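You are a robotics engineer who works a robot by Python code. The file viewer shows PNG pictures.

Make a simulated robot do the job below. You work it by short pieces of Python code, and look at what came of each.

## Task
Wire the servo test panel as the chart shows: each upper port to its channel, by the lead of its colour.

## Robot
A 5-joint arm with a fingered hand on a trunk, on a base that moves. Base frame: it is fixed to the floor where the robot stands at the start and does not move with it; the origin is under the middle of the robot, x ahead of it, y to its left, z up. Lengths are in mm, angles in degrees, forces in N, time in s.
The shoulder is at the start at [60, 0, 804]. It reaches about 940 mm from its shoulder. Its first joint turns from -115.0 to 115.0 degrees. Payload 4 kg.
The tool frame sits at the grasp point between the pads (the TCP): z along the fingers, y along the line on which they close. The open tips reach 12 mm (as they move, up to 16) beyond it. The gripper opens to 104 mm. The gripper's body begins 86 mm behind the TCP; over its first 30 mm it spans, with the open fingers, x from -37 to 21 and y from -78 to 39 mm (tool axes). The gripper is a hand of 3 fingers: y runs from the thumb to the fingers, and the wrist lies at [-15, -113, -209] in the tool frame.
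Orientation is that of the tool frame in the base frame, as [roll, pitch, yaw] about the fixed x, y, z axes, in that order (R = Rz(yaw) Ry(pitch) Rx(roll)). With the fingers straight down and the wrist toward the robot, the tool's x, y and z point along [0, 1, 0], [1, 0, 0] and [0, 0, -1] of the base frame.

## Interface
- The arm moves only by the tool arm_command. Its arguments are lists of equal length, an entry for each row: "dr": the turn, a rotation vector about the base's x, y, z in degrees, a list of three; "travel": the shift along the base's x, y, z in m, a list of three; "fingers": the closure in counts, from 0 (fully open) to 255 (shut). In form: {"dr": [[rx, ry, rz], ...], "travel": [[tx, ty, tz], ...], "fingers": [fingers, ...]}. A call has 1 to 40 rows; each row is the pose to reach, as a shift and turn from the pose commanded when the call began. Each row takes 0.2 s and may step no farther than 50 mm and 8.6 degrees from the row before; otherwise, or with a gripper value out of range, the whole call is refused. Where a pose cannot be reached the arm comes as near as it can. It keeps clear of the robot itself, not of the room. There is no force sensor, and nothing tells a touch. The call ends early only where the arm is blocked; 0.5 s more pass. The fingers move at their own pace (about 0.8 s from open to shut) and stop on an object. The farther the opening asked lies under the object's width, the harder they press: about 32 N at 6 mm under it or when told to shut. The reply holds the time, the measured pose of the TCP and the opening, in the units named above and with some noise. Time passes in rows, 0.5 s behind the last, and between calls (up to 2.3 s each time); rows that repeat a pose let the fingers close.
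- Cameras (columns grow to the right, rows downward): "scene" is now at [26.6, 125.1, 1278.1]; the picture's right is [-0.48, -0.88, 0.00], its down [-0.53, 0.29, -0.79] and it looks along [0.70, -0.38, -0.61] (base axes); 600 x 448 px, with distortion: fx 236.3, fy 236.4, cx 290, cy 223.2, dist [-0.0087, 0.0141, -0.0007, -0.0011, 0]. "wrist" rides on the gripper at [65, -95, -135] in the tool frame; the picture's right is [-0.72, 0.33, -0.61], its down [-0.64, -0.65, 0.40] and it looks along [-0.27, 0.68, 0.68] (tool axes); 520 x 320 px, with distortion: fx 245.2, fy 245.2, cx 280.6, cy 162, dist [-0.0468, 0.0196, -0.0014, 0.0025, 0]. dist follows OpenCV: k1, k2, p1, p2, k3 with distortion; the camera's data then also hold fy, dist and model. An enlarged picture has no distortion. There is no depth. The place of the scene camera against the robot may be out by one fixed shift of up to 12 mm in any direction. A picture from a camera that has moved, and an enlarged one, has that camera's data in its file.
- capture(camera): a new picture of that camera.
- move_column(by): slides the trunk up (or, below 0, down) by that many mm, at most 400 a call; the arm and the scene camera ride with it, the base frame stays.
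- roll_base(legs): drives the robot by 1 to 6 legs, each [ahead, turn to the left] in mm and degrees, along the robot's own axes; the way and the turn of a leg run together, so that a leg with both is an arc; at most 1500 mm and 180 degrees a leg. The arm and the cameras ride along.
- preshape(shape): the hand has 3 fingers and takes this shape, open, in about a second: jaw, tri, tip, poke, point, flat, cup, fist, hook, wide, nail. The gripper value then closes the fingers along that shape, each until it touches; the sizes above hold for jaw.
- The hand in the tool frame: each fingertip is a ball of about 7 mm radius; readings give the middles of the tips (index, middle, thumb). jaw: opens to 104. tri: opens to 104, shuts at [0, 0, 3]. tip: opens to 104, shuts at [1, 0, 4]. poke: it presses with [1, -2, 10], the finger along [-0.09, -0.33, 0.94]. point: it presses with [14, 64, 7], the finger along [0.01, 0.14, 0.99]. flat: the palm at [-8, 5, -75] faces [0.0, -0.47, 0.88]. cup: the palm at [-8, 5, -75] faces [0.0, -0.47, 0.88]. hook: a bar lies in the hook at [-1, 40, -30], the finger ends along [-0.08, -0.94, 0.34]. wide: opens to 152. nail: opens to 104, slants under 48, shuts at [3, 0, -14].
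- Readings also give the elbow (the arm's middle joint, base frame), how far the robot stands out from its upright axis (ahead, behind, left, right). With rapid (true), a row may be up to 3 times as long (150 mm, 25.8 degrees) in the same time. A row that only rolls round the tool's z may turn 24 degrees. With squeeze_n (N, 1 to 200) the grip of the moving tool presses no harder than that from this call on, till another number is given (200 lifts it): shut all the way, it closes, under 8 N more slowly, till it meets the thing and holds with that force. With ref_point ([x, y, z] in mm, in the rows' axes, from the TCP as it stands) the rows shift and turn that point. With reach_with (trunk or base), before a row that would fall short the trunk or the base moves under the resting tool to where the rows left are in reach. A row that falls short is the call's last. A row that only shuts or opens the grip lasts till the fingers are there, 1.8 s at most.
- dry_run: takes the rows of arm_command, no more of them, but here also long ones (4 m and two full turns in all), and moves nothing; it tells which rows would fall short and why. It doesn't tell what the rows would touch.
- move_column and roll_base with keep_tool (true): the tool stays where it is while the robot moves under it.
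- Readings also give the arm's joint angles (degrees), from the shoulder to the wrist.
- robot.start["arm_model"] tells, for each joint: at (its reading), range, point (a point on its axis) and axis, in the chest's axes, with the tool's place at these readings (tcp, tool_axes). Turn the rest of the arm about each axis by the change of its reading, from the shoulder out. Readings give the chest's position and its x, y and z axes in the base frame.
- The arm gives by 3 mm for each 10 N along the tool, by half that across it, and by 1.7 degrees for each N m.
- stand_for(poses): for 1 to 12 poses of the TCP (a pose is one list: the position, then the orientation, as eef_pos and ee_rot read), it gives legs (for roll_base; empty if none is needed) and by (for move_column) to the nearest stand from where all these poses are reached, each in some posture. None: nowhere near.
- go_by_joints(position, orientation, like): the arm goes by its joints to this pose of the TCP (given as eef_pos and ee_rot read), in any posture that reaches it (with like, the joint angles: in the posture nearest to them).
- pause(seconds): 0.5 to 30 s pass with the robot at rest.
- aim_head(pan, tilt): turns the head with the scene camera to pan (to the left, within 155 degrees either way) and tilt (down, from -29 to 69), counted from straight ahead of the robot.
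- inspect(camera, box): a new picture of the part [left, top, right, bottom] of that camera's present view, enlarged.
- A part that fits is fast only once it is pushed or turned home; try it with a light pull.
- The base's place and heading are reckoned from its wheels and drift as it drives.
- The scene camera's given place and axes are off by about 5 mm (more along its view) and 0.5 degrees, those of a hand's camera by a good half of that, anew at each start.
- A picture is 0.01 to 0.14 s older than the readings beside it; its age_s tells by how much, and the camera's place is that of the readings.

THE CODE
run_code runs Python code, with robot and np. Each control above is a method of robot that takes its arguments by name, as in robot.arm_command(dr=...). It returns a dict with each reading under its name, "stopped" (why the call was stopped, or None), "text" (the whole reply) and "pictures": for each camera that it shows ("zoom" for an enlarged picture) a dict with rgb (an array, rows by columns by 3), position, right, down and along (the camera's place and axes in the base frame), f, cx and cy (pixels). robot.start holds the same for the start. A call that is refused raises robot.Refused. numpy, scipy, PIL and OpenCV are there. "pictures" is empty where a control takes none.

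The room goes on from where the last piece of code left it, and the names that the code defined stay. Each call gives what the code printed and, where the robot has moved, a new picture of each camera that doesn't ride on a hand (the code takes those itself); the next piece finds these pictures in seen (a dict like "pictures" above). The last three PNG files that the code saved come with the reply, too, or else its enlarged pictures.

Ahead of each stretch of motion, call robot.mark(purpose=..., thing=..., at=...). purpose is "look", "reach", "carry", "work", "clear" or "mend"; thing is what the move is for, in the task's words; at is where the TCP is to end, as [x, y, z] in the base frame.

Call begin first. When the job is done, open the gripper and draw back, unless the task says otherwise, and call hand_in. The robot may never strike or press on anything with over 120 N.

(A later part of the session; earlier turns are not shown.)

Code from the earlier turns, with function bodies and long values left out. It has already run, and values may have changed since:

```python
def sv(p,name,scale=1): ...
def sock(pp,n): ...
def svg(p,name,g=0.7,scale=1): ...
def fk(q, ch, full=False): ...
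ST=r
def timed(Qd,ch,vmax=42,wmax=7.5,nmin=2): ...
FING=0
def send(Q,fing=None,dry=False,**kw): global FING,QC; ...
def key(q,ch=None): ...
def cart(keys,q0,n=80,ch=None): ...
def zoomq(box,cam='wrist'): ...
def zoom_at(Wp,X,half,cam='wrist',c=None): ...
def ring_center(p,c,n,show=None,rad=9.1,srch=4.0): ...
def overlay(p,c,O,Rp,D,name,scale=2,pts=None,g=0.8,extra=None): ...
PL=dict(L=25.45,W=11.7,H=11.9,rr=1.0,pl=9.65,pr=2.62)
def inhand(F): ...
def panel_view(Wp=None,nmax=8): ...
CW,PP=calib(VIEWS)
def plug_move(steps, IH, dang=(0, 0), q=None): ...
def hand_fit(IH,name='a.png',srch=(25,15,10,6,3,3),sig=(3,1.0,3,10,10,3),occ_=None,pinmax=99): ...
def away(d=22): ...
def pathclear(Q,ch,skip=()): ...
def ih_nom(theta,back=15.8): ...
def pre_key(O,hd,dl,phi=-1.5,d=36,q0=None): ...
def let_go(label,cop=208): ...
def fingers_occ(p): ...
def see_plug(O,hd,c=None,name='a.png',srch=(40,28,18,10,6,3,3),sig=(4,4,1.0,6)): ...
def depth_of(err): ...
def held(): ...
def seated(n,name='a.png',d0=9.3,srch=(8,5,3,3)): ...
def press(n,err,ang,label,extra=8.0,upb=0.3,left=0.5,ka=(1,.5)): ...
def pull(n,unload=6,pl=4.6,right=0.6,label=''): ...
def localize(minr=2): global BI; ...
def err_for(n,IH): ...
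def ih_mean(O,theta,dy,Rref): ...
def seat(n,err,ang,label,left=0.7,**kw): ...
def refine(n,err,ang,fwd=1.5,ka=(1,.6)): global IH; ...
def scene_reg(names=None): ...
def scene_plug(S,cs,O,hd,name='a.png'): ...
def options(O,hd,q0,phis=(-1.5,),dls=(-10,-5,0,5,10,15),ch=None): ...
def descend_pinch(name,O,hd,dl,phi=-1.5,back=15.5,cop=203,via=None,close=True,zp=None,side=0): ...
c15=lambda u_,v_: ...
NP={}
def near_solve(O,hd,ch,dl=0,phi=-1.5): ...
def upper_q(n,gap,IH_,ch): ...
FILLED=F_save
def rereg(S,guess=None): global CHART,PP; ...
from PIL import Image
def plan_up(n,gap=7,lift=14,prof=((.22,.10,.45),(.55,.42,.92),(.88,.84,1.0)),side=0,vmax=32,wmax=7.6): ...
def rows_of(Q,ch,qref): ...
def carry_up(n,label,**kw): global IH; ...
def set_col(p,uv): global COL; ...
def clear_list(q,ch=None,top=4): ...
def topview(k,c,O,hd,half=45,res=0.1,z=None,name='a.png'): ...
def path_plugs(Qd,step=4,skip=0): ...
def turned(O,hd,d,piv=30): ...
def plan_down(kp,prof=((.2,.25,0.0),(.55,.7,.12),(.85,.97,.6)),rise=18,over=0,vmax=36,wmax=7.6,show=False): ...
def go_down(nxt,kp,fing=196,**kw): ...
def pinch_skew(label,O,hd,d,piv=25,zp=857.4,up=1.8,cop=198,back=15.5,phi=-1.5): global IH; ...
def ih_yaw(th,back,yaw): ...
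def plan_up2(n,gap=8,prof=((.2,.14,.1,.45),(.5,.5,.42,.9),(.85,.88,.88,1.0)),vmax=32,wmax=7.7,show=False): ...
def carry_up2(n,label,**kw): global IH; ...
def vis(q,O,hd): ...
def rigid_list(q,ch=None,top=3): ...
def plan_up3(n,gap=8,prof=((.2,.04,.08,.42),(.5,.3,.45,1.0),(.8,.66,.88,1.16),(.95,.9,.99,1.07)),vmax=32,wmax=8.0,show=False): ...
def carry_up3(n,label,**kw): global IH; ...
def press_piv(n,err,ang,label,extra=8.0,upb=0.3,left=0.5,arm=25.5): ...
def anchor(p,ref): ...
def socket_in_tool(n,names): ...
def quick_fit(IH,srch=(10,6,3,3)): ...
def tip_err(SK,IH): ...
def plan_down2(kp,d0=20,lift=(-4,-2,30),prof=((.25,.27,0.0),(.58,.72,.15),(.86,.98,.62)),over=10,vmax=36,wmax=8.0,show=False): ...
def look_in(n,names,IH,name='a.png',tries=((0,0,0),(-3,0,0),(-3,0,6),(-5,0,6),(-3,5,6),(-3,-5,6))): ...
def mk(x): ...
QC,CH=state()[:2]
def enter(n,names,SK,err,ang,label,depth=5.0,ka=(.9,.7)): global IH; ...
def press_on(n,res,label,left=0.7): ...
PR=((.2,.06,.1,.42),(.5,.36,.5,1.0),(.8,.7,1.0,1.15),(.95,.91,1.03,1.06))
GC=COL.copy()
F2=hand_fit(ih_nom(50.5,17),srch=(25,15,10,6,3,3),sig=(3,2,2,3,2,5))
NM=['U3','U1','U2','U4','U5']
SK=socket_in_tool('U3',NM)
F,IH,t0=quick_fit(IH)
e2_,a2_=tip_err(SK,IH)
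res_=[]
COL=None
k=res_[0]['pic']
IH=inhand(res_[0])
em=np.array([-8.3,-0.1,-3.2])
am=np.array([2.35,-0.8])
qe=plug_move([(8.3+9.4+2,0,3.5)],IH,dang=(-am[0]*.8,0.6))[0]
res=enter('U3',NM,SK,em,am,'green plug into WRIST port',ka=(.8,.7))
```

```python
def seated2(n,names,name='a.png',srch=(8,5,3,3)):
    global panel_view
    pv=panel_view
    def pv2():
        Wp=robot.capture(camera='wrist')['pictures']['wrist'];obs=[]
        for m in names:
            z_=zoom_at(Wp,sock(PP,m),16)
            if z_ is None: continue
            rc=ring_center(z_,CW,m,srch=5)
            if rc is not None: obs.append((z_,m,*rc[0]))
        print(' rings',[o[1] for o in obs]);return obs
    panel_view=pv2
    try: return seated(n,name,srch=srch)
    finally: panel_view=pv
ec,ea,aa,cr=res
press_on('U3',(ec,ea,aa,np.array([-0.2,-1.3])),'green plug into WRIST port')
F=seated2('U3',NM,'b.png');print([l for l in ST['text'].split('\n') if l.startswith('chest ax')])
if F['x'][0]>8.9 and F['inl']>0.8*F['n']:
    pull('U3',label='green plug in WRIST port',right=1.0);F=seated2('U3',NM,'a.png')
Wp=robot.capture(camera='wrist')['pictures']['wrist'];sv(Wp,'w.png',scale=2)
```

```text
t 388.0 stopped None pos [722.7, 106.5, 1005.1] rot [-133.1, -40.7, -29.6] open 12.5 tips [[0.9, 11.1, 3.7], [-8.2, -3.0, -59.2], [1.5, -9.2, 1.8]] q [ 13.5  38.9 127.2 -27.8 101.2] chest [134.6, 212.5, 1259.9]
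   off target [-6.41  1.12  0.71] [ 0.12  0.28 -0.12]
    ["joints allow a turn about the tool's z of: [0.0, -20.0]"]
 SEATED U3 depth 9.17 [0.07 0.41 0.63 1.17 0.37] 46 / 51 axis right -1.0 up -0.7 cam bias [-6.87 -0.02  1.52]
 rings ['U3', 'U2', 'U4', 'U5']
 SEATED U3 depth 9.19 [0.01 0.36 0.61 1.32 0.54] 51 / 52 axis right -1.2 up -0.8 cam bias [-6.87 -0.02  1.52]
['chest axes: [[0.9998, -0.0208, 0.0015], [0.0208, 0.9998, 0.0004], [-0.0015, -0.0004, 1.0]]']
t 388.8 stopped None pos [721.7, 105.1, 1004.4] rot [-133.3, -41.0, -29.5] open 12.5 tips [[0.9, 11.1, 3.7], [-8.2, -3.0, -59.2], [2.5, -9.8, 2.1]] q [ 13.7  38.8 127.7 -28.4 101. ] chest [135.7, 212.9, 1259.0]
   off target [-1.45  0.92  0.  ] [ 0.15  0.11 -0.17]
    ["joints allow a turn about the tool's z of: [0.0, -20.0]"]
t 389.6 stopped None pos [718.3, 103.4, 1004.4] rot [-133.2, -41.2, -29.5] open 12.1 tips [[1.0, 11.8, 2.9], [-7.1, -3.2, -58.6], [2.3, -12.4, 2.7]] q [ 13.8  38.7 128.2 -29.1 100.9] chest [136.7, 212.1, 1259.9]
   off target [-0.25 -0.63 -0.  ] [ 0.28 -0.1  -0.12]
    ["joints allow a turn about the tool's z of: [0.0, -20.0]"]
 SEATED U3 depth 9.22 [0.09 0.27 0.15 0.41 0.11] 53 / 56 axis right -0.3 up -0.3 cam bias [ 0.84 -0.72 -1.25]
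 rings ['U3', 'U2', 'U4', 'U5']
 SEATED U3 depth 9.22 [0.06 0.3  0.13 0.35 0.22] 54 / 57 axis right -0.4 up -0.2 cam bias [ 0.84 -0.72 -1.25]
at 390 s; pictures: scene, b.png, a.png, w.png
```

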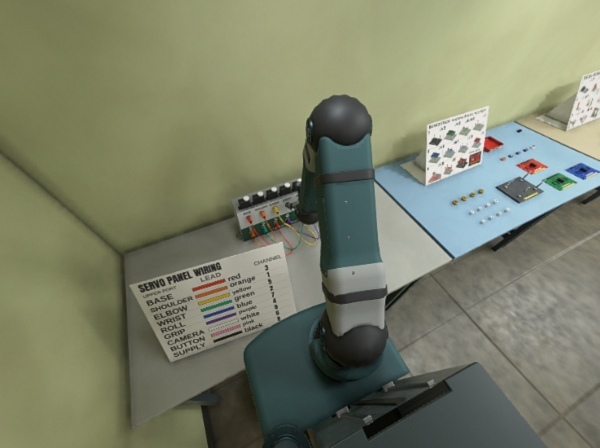

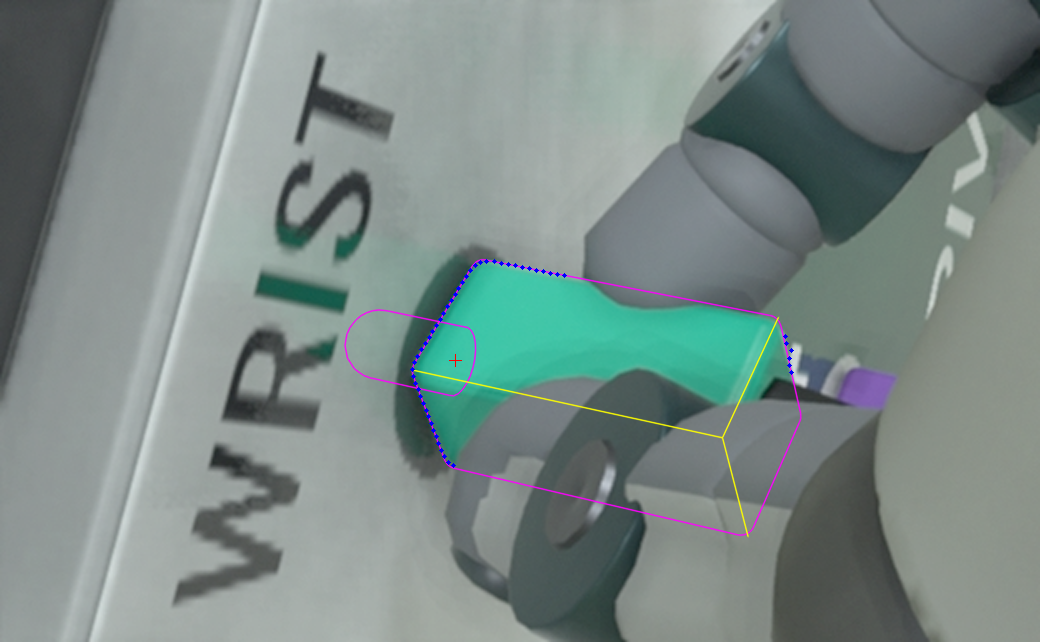

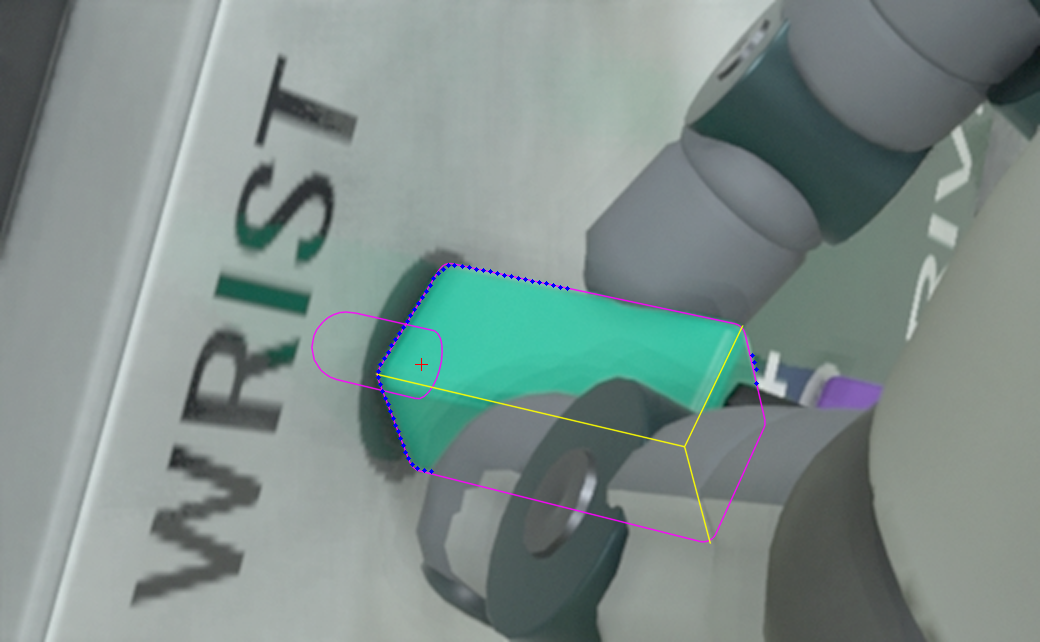

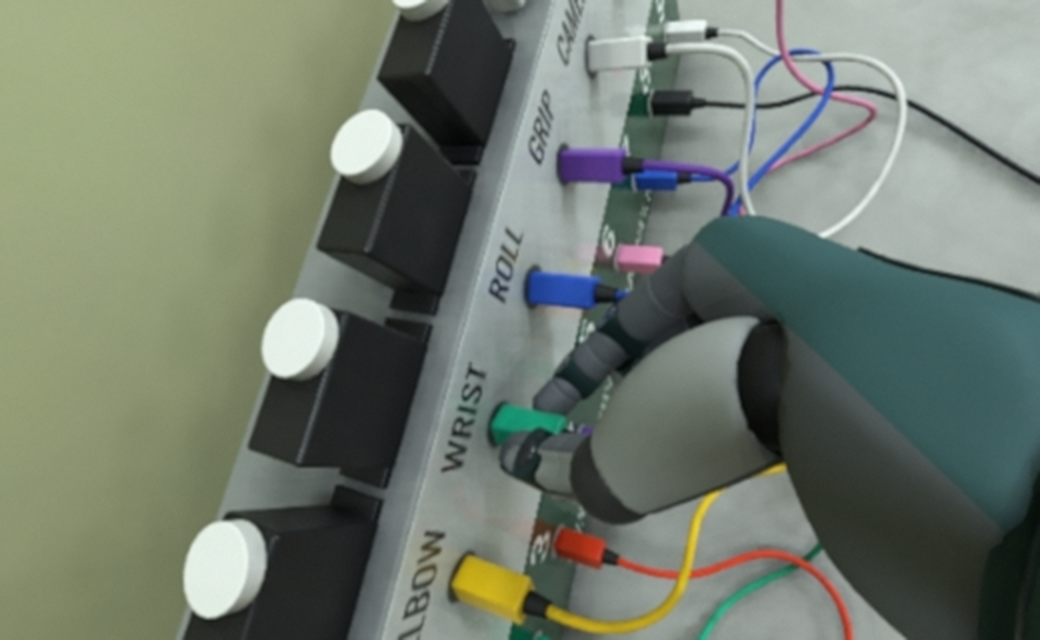

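```python
FILLED.add('U3');COL=None
O,hd=NP['black'];O=O+[-2,0,-1];print(O,hd)
q,th=near_solve(O,hd,CH,6);kp=pre_key(O,hd,6,q0=q,d=34);print(th,q)
Qd,Q,pcl=plan_down2(kp,d0=18,lift=(-5,-1,26),prof=((.25,.25,0.0),(.58,.7,.15),(.86,.98,.62)),over=0)
assert pcl['chart'][0]>40 and len(Q)<=40
let_go('green plug in WRIST port')
robot.mark(purpose='reach',thing='black lead, loose plug',at=kp[:3].round().tolist())
r=send(Q,[FING]*4+[196]*(len(Q)-4))
F=see_plug(O,hd)
for i in range(2): F=see_plug(F['O'],F['x'][3])
Wp=robot.capture(camera='wrist')['pictures']['wrist'];sv(Wp,'w.png',scale=2)
options(F['O'],F['x'][3],QC,dls=(0,2,4,6,8))
z=zoomq((215,150,365,310),'scene');sv(z,'c.png',scale=2)
```

```text
[ 356.9  -109.73  855.7 ] 167.84846285768856
41.646654006214284 [  54.21   78.83   70.18   85.48 -125.3 ]
31 rows {'chart': (82.9, 'fore'), 'panel': (11.2, 'tipI'), 'table': (32.6, 'tipT'), 'plugs': (-3.4, 'tipT')} later (27.1, 'tipI', 'U3', 17)
t 390.9 stopped None pos [718.8, 104.3, 1003.0] rot [-133.3, -41.1, -29.5] open 19.6 tips [[0.9, 16.1, 3.9], [-9.0, -4.6, -49.9], [0.9, -17.5, 2.9]] q [ 13.8  38.6 128.3 -29.  100.9] chest [136.3, 212.0, 1259.8]
   off target [ 0.25  0.27 -1.4 ] [ 0.26  0.03 -0.18]
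    ["joints allow a turn about the tool's z of: [0.0, -20.0]"]
t 397.5 stopped None pos [379.5, -130.6, 888.0] rot [177.8, -41.8, 174.5] open 24.8 tips [[0.6, 19.2, 3.9], [-9.6, -3.7, -47.0], [0.1, -20.2, 2.8]] q [  55.1   77.    68.    89.6 -125.3] chest [136.3, 211.7, 1259.8]
   off target [-0.77  0.75 -0.78] [0.16 0.15 0.03]
    ["joints allow a turn about the tool's z of: [0.0, 0.0]"]
 no rings; BI [-0.42  0.18 -0.42]
 plug [ 356.89 -107.49  855.57  167.67] [0.13 0.3  0.42 0.17] 105 / 118 moved [-0.02  2.24]
 no rings; BI [-0.44  0.03 -0.88]
 plug [ 356.89 -107.72  855.23  167.66] [0.14 0.31 0.43 0.17] 109 / 118 moved [ 0.01 -0.23]
 no rings; BI [-0.45 -0.04 -1.11]
 plug [ 356.91 -107.83  855.05  167.64] [0.13 0.31 0.43 0.17] 110 / 118 moved [ 0.02 -0.11]
 phi -1.5 0:56 2:51 4:46 6:42 8:39
at 398 s; pictures: scene, a.png, w.png, c.png
```

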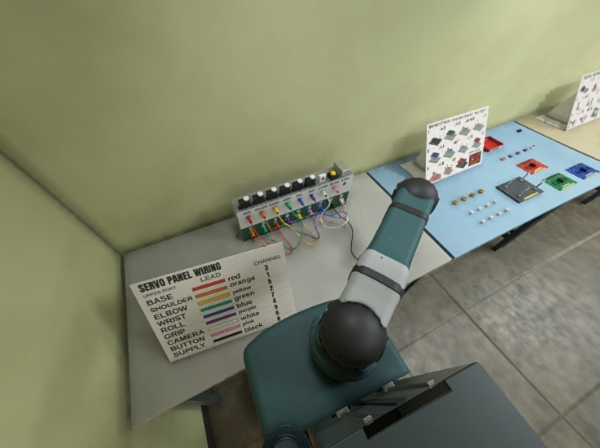

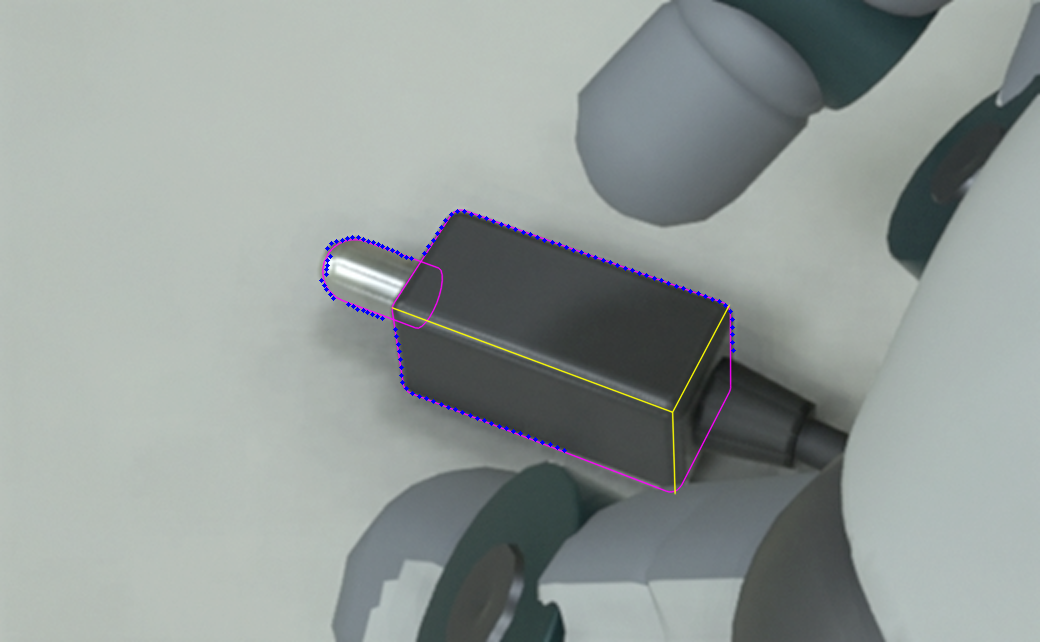

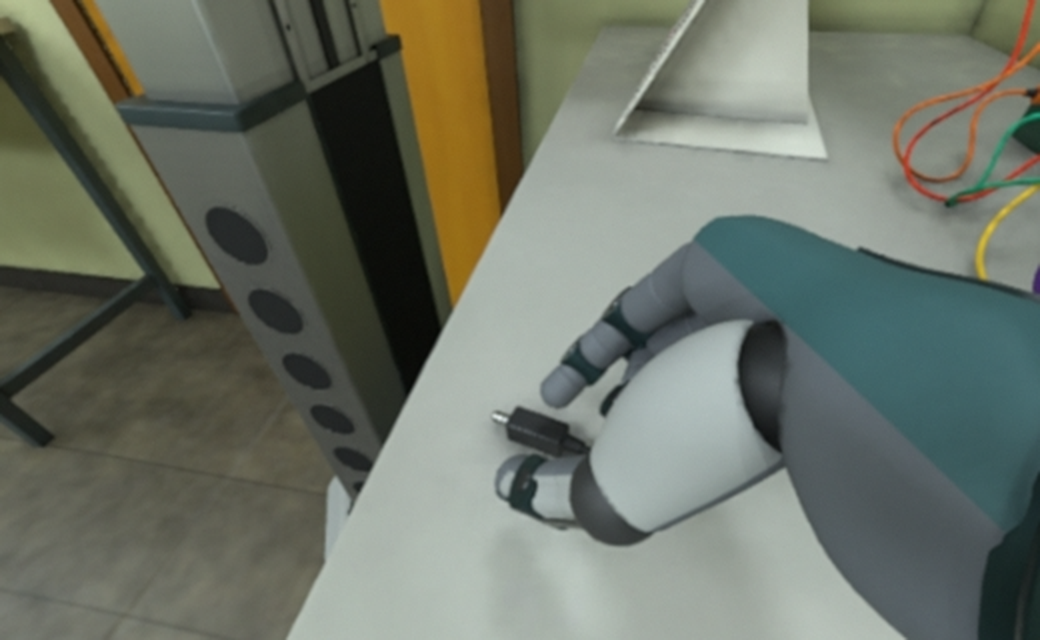

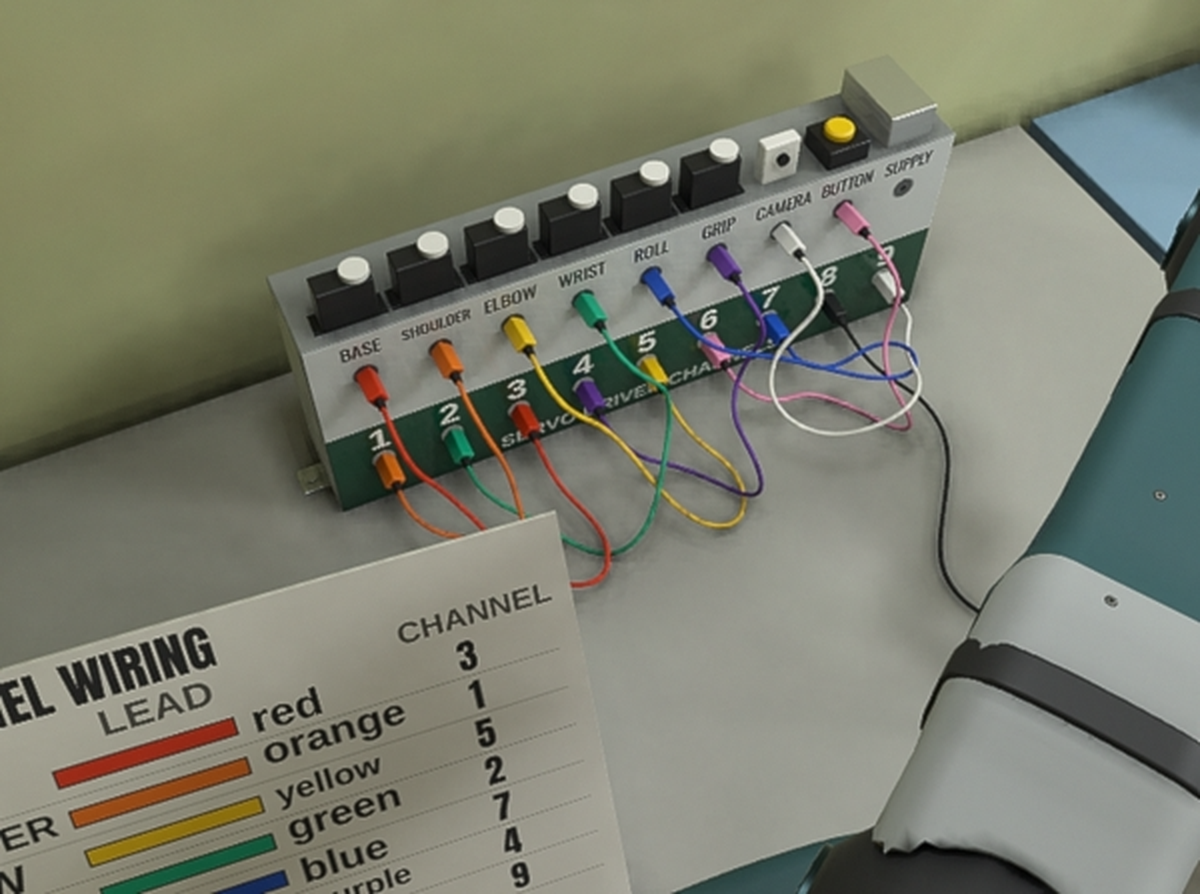

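```python
F2=pinch_skew('black lead, loose plug',F['O'],F['x'][3],5.5,piv=15.5,zp=856.2,up=0.3,cop=202,back=16)
PR=((.2,.08,.15,.42),(.5,.38,.7,1.0),(.8,.72,1.15,1.13),(.95,.92,1.05,1.05))
Qd,Q,pcl=plan_up3('U8',gap=8,prof=PR,show=True)
```

```text
theta 43.5 {'chart': (245.9, 'upper'), 'panel': (196.2, 'fore'), 'table': (3.1, 'tipT'), 'plugs': (189.5, 'fore')} (163.3, 'fore', 'U7', 48)
t 400.3 stopped None pos [375.3, -110.4, 859.7] rot [178.3, -43.5, 174.3] open 17.4 tips [[1.3, 10.8, 2.5], [-7.7, -2.3, -57.7], [2.2, -12.8, 2.6]] q [  53.9   79.9   68.7   86.9 -123.4] chest [136.2, 211.9, 1259.9]
   off target [-0.45  1.15  0.6 ] [-0.27  0.03 -0.01]
    ["joints allow a turn about the tool's z of: [0.0, 0.0]"]
 fit d [ 0.17 -0.07  1.21 -3.37 -2.23 -3.07] sd [0.15 0.28 0.4  0.78 0.54 0.37] 86 / 94 | in hand O [11.39  0.86 14.97] axis [0.75 0.05 0.66] theta 41.2 tips [[-15.3, -10.9, 2.1], [-15.8, 12.6, 4.0]]
held True
28 rows {'chart': (244.9, 'upper'), 'panel': (27.5, 'tipI'), 'table': (-0.8, 'tipT'), 'plugs': (30.8, 'ipT')} (33.6, 'ipT', 'U7', 196) [ 38.45  47.02 106.12 -21.37  62.01]
[  53.89   78.6    69.87   87.26 -123.59] [ 376. -112.  869.] [ 516. -246. 1007.] (247.0, 'upper') (196.1, 'fore') [(164.0, 'fore', 'U7')]
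[  52.68   69.02   79.38   77.49 -106.03] [ 387. -115.  903.] [ 520. -232. 1064.] (258.3, 'upper') (191.3, 'fore') [(161.7, 'wrist', 'U7')]
[ 51.67  61.54  86.26  66.01 -84.45] [ 406. -121.  923.] [ 521. -217. 1108.] (265.4, 'upper') (195.8, 'fore') [(158.4, 'palm', 'U7')]
[ 50.11  53.16  90.56  57.75 -62.43] [ 440. -132.  961.] [ 530. -206. 1169.] (272.8, 'upper') (199.6, 'palm') [(129.9, 'palm', 'U7')]
[ 48.37  46.5   92.33  50.18 -40.17] [ 487. -147.  997.] [ 543. -196. 1224.] (276.7, 'upper') (165.0, 'palm') [(117.0, 'mcp', 'U7')]
[ 47.18  42.27  95.23  39.24 -18.28] [ 530. -160. 1012.] [ 544. -180. 1249.] (278.6, 'upper') (147.3, 'palm') [(117.0, 'mcp', 'U7')]
[46.05 39.42 99.03 26.06  3.55] [ 574. -172. 1021.] [ 541. -162. 1257.] (279.9, 'upper') (130.0, 'mcp') [(109.5, 'tipI', 'U7')]
[ 44.08  38.5  103.74   9.75  25.9 ] [ 622. -178. 1025.] [ 540. -136. 1245.] (279.7, 'upper') (110.2, 'pip') [(78.6, 'tipT', 'U7')]
[ 40.81  42.07 107.18 -10.11  48.84] [ 677. -173. 1015.] [ 545. -103. 1201.] (276.0, 'upper') (61.8, 'tipI') [(44.5, 'tipT', 'U7')]
[ 38.45  47.02 106.12 -21.37  62.01] [ 714. -169. 1005.] [ 557.  -88. 1164.] (264.0, 'fore') (25.0, 'tipI') [(29.5, 'ipT', 'U7')]
[ 38.45  47.02 106.12 -21.37  62.01] [ 714. -169. 1005.] [ 557.  -88. 1164.] (264.0, 'fore') (25.0, 'tipI') [(29.5, 'ipT', 'U7')]
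at 400 s; pictures: scene, a.png
```

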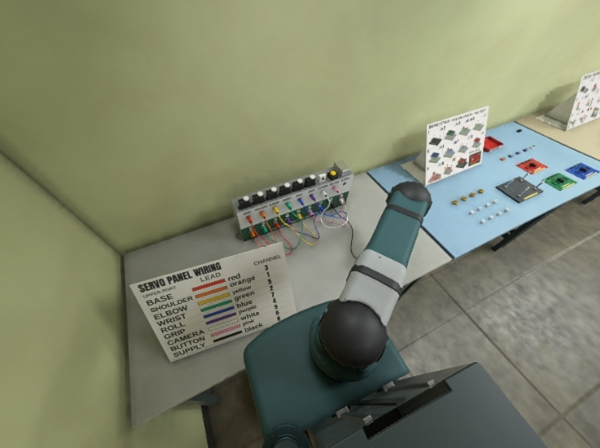

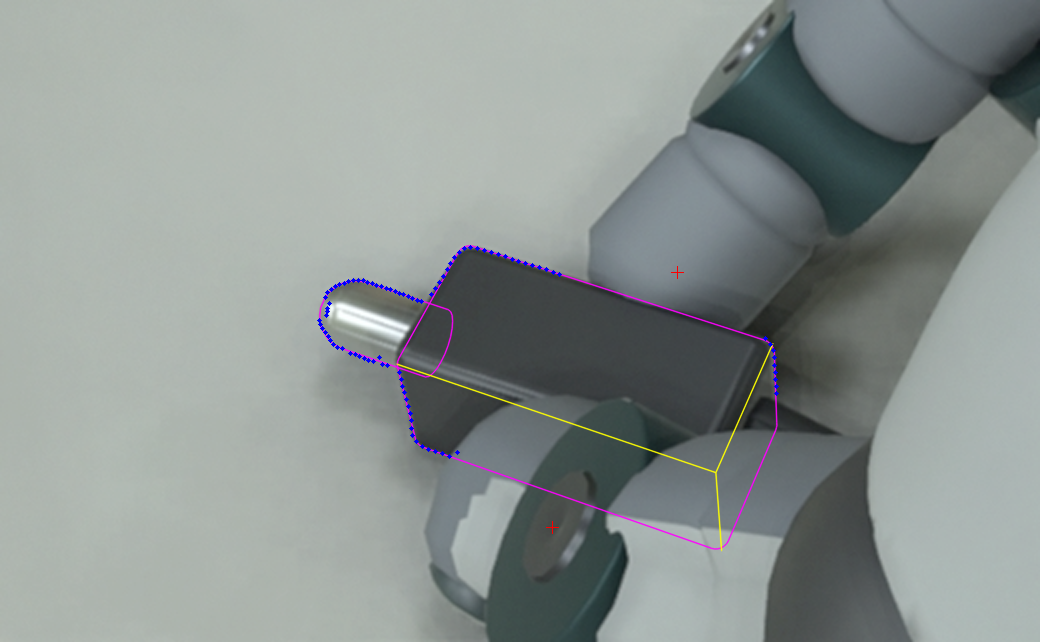

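```python
IH=ih_mean(IH[0]+[-.1,-.3,.4],42,0.025,IH[1]);BI=np.array([-0.4,0.3,-1.2])
F,err,ang=carry_up3('U8','black plug to SUPPLY port',gap=8,prof=PR)
NM=['U8','U7','U6']
SK=socket_in_tool('U8',NM);F,IH,t0=quick_fit(IH);e2_,a2_=tip_err(SK,IH);print(e2_,a2_,F['inl'],F['n'],SK-sock(PP,'U8'))
overlay(F['pic'],CW,F['O'],F['R'],PL,'a.png',pts=F['pts'],g=0.7)
```

```text
28 rows {'chart': (244.9, 'upper'), 'panel': (28.1, 'tipI'), 'table': (-0.8, 'tipT'), 'plugs': (31.5, 'ipT')} (34.3, 'ipT', 'U7', 196) [ 38.49  46.91 105.94 -20.25  64.43]
t 406.6 stopped None pos [713.3, -168.3, 1004.6] rot [-168.1, -41.6, -4.5] open 9.8 tips [[1.3, 12.0, 3.8], [-7.8, -1.8, -58.2], [2.2, -11.6, 2.8]] q [ 38.6  46.9 106.  -20.4  64.5] chest [136.3, 211.9, 1259.8]
   off target [-0.91  0.93 -0.55] [0.03 0.01 0.01]
    ["joints allow a turn about the tool's z of: [0.0, 0.0]"]
 fit d [ 0.92 -0.15 -0.99  2.89  0.57 -1.06] sd [0.16 0.28 0.46 0.98 0.51 0.38] 92 / 94 | in hand O [11.21  1.08 16.81] axis [0.74 0.04 0.68] theta 42.5 tips [[-15.6, -11.6, 2.8], [-16.7, 11.9, 4.3]]
 rings ['U8'] shift [ 0.56 -0.54  0.5  -0.    0.    0.  ] 
 TIP along -8.11 right 0.58 up 0.07 | axis right 1.1 up -0.5
 rings ['U8', 'U7'] [ 0.35  0.03  1.89  0.04  0.   -0.1 ]
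[-7.52  1.11 -1.17] [ 0.94 -0.63] 92 94 [0.83 0.33 1.03]
at 407 s; pictures: scene, w.png, a.png
```

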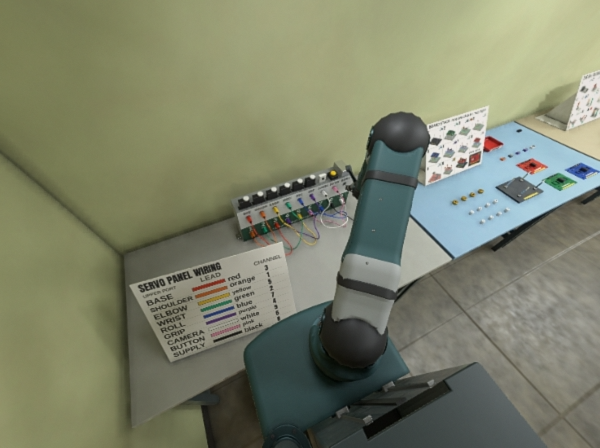

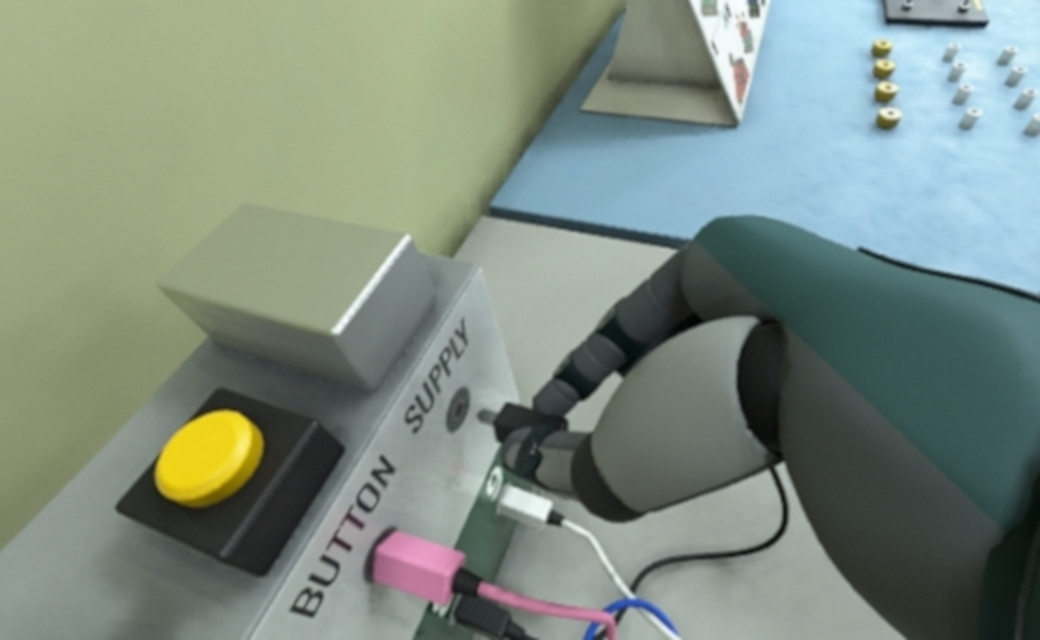

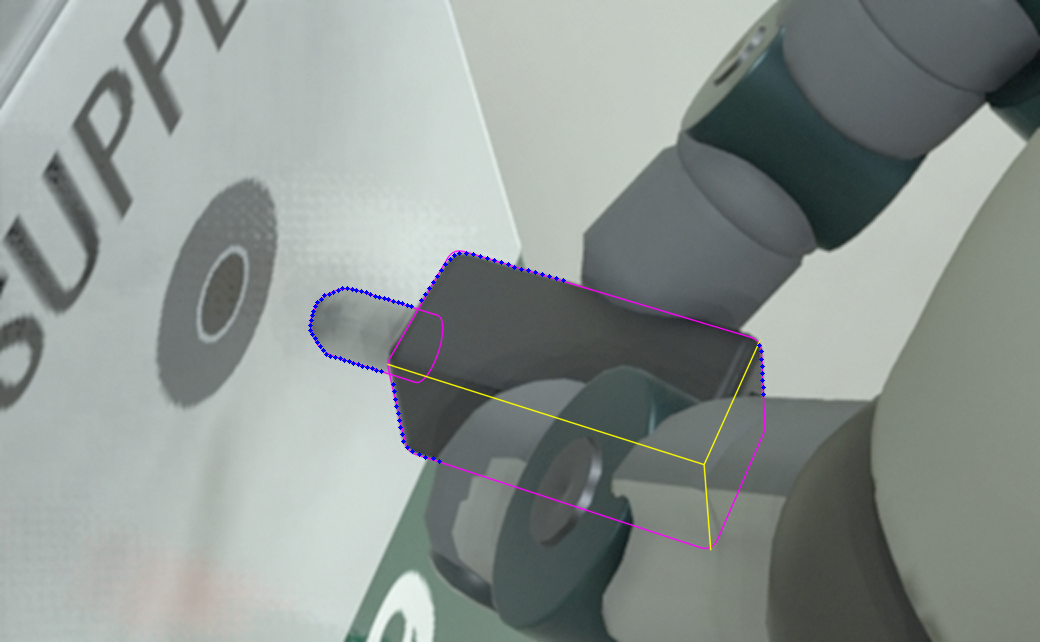

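```python
res=enter('U8',NM,SK,np.array([-7.8,0.85,-0.55]),a2_,'black plug into SUPPLY port',ka=(.7,.7))
```

```text
t 408.1 stopped None pos [725.4, -167.7, 1005.6] rot [-168.5, -42.2, -3.7] open 11.8 tips [[0.1, 11.5, 3.0], [-7.8, -1.8, -58.2], [2.2, -10.6, 2.3]] q [ 37.8  47.7 104.3 -20.1  64.5] chest [136.6, 211.0, 1260.0]
   off target [-1.55  0.55 -0.18] [-0.12 -0.13 -0.12]
    ["joints allow a turn about the tool's z of: [0.0, 0.0]"]
 rings ['U8', 'U7'] [ 0.26 -0.24  1.48  0.01  0.   -0.03]
 in socket: tip [ 2.75 -0.04 -0.01] axis [-0.11 -2.  ] 57 58 fingers in plug frame [[-16.0, -11.1, 2.5], [-15.9, 11.1, 4.1]]
 commanded [ 4.06  0.17 -0.68] load offset [ 1.3   0.21 -0.68] hand should shift (right, up) [-0.26 -0.13]
at 408 s; pictures: scene, a.png
```

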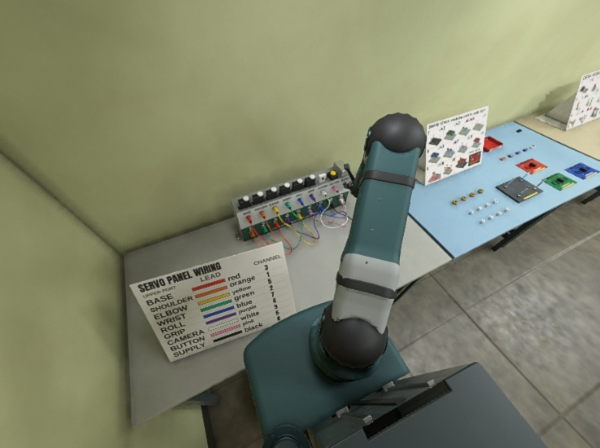

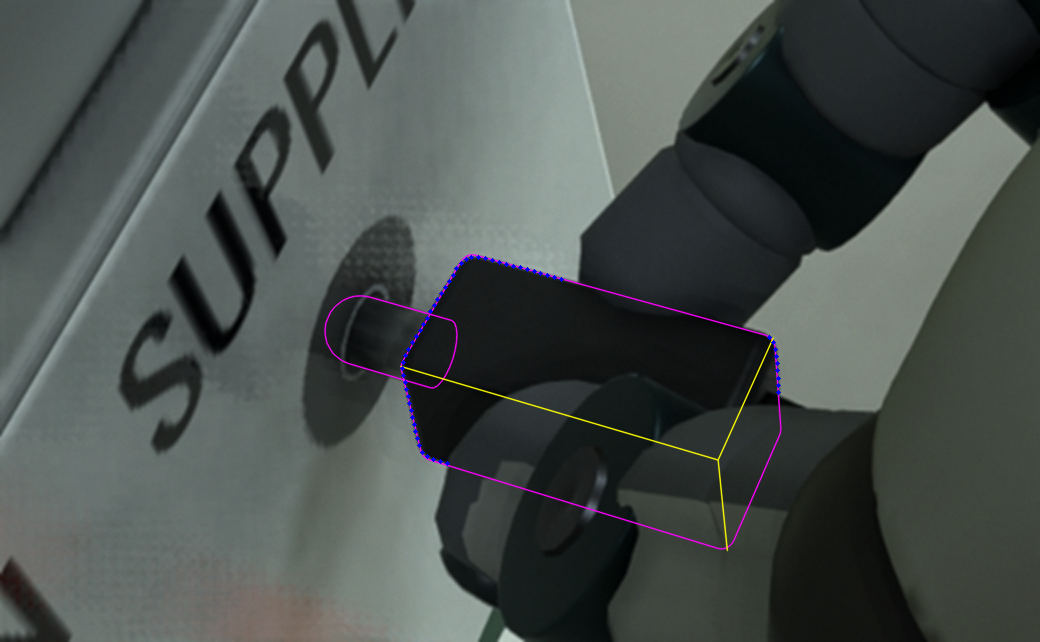

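```python
ec,ea,aa,cr=res
press_on('U8',(ec,ea,aa,np.array([-0.2,-0.7])),'black plug into SUPPLY port',left=0.3)
F=seated2('U8',NM,'b.png');print([l for l in ST['text'].split('\n') if l.startswith('chest ax')]);svg(F['pic'],'c.png',0.6,2)
if F['x'][0]>8.8:
    pull('U8',label='black plug in SUPPLY port',right=0.4);F=seated2('U8',NM,'a.png');svg(F['pic'],'d.png',0.6,2)
```

```text
t 409.6 stopped None pos [733.2, -167.5, 1005.3] rot [-166.7, -41.9, -5.1] open 11.9 tips [[0.1, 11.5, 3.0], [-7.8, -1.8, -58.2], [0.9, -9.4, 2.4]] q [ 37.2  48.5 102.2 -17.6  65.8] chest [136.0, 211.8, 1258.7]
   off target [-7.07 -0.08  0.09] [ 0.06  0.03 -0.27]
    ["joints allow a turn about the tool's z of: [0.0, 0.0]"]
 SEATED U8 depth 9.22 [-0.27  0.25 -1.38  0.15 -0.27] 46 / 55 axis right 0.2 up -0.2 cam bias [-6.91  0.41 -0.43]
 rings ['U8', 'U7']
 SEATED U8 depth 9.21 [-0.27  0.23 -2.59  0.34 -0.43] 45 / 56 axis right 0.4 up -0.4 cam bias [-6.91  0.41 -0.43]
['chest axes: [[0.9998, -0.0211, 0.0018], [0.0211, 0.9998, 0.0002], [-0.0018, -0.0002, 1.0]]']
t 410.4 stopped None pos [731.5, -167.2, 1004.9] rot [-167.0, -41.8, -4.8] open 11.5 tips [[0.1, 11.5, 3.0], [-7.8, -1.8, -58.2], [0.9, -9.4, 2.4]] q [ 37.5  48.3 102.7 -18.1  65.6] chest [134.9, 212.1, 1258.5]
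   off target [-2.79  0.78 -0.31] [ 0.38  0.17 -0.19]
    ["joints allow a turn about the tool's z of: [0.0, 0.0]"]
t 411.3 stopped None pos [730.8, -168.8, 1005.9] rot [-167.8, -42.2, -4.3] open 9.9 tips [[0.9, 12.7, 3.9], [-8.2, -3.3, -57.8], [2.2, -11.7, 3.2]] q [ 37.6  48.1 103.5 -19.4  65.2] chest [137.2, 212.6, 1259.4]
   off target [ 1.11 -0.68  0.68] [ 0.15 -0.17 -0.24]
    ["joints allow a turn about the tool's z of: [0.0, 0.0]"]
 SEATED U8 depth 9.00 [-0.2   0.36  1.42  0.17 -1.1 ] 48 / 61 axis right 1.1 up -0.4 cam bias [0.31 0.05 0.35]
 rings ['U8', 'U7']
 SEATED U8 depth 9.20 [-0.18  0.28 -1.4  -0.31 -0.73] 47 / 61 axis right 0.8 up 0.2 cam bias [0.31 0.05 0.35]
at 411 s; pictures: scene, c.png, a.png, d.png
```

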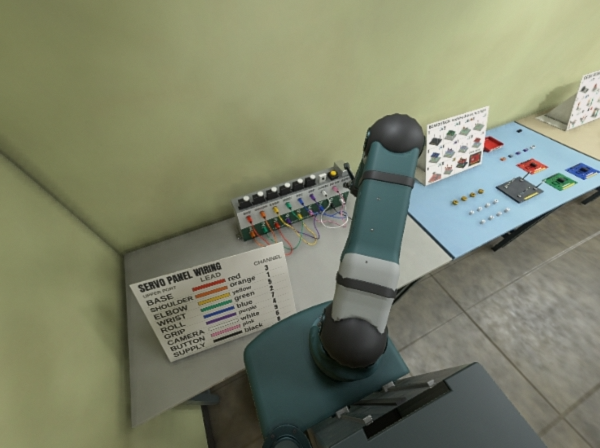

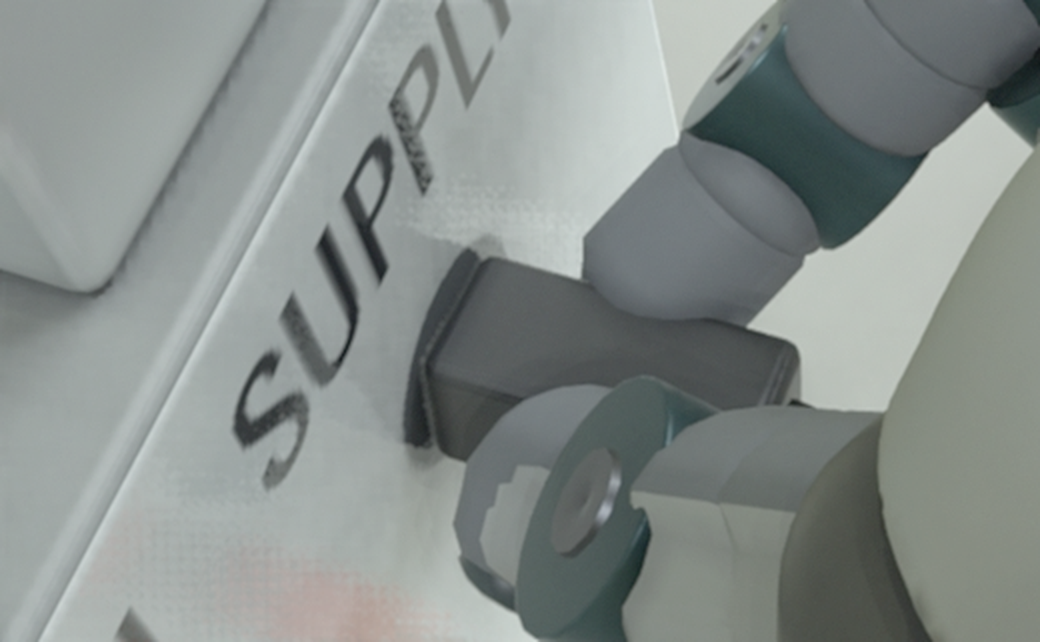

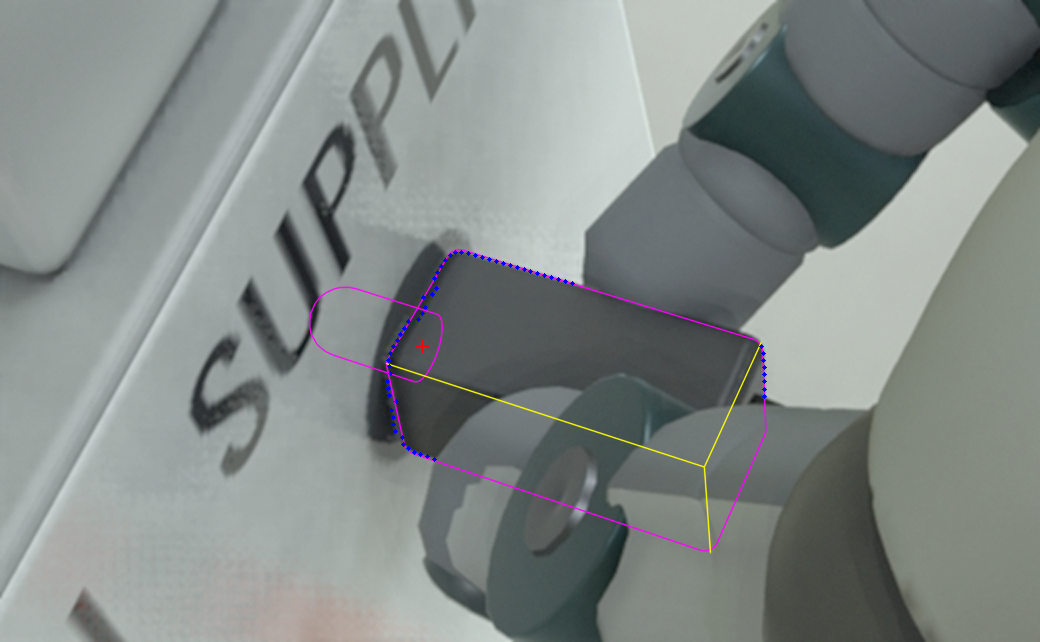

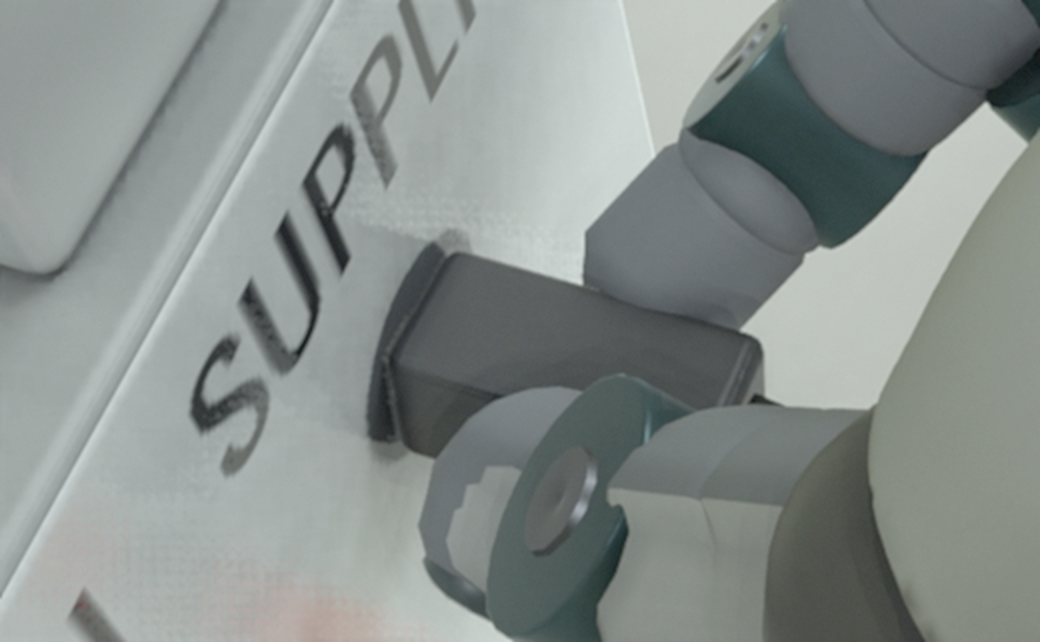

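```python
FILLED.add('U8')
k1=away(22);k2=k1+[-8,0,22,2,0];kf=k1+[-170,-25,110,10,0]
Qd=cart([key(QC),k1,k2,kf],QC,200)
i1=int(np.argmin([np.linalg.norm(key(q)[:3]-k1[:3]) for q in Qd]))
Q=np.vstack([Qd[[i1//2,i1]],timed(Qd[i1:],CH,vmax=30,wmax=7)]);print(len(Q),pathclear(Qd[::3],CH),path_plugs(Qd,skip=i1),Q[-1])
let_go('black plug in SUPPLY port')
robot.mark(purpose='clear',thing='black plug in SUPPLY port',at=fk(Q[-1],CH)[0].round().tolist())
n=len(Q);f=[FING]*5+np.linspace(FING,0,n-5+1)[1:].round().tolist()
r=send(Q,f)
z=zoomq((228,155,358,262),'scene');sv(z,'a.png',scale=2)
z=zoomq((228,175,308,255),'scene');sv(z,'b.png',scale=2)
z=zoomq((280,160,360,240),'scene');sv(z,'c.png',scale=2)
```

```text
12 {'chart': (265.5, 'fore'), 'panel': (9.9, 'tipI'), 'table': (144.4, 'tipI'), 'plugs': (-3.1, 'tipI')} (11.4, 'tipI', 'U8', 19) [ 52.33  17.87 123.24   1.18  64.86]
t 412.8 stopped None pos [729.0, -167.4, 1005.1] rot [-167.8, -42.2, -4.3] open 16.8 tips [[1.2, 16.9, 4.2], [-8.6, -4.6, -48.6], [0.3, -17.1, 3.3]] q [ 37.6  48.1 103.6 -19.4  65.2] chest [137.1, 212.7, 1259.3]
   off target [-0.69  0.72 -0.12] [ 0.15 -0.17 -0.24]
    ["joints allow a turn about the tool's z of: [0.0, 0.0]"]
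t 415.7 stopped None pos [544.8, -194.9, 1132.3] rot [-161.1, -33.7, -23.0] open 97.7 tips [[0.1, 57.7, 3.9], [-8.7, -4.4, -47.0], [0.2, -59.0, 1.9]] q [ 52.4  17.8 123.4   1.   65. ] chest [137.0, 212.7, 1259.3]
   off target [-0.4   1.41  0.83] [ 0.02 -0.1  -0.06]
    ["joints allow a turn about the tool's z of: [0.0, 0.0]"]
at 417 s; pictures: scene, a.png, b.png, c.png
```

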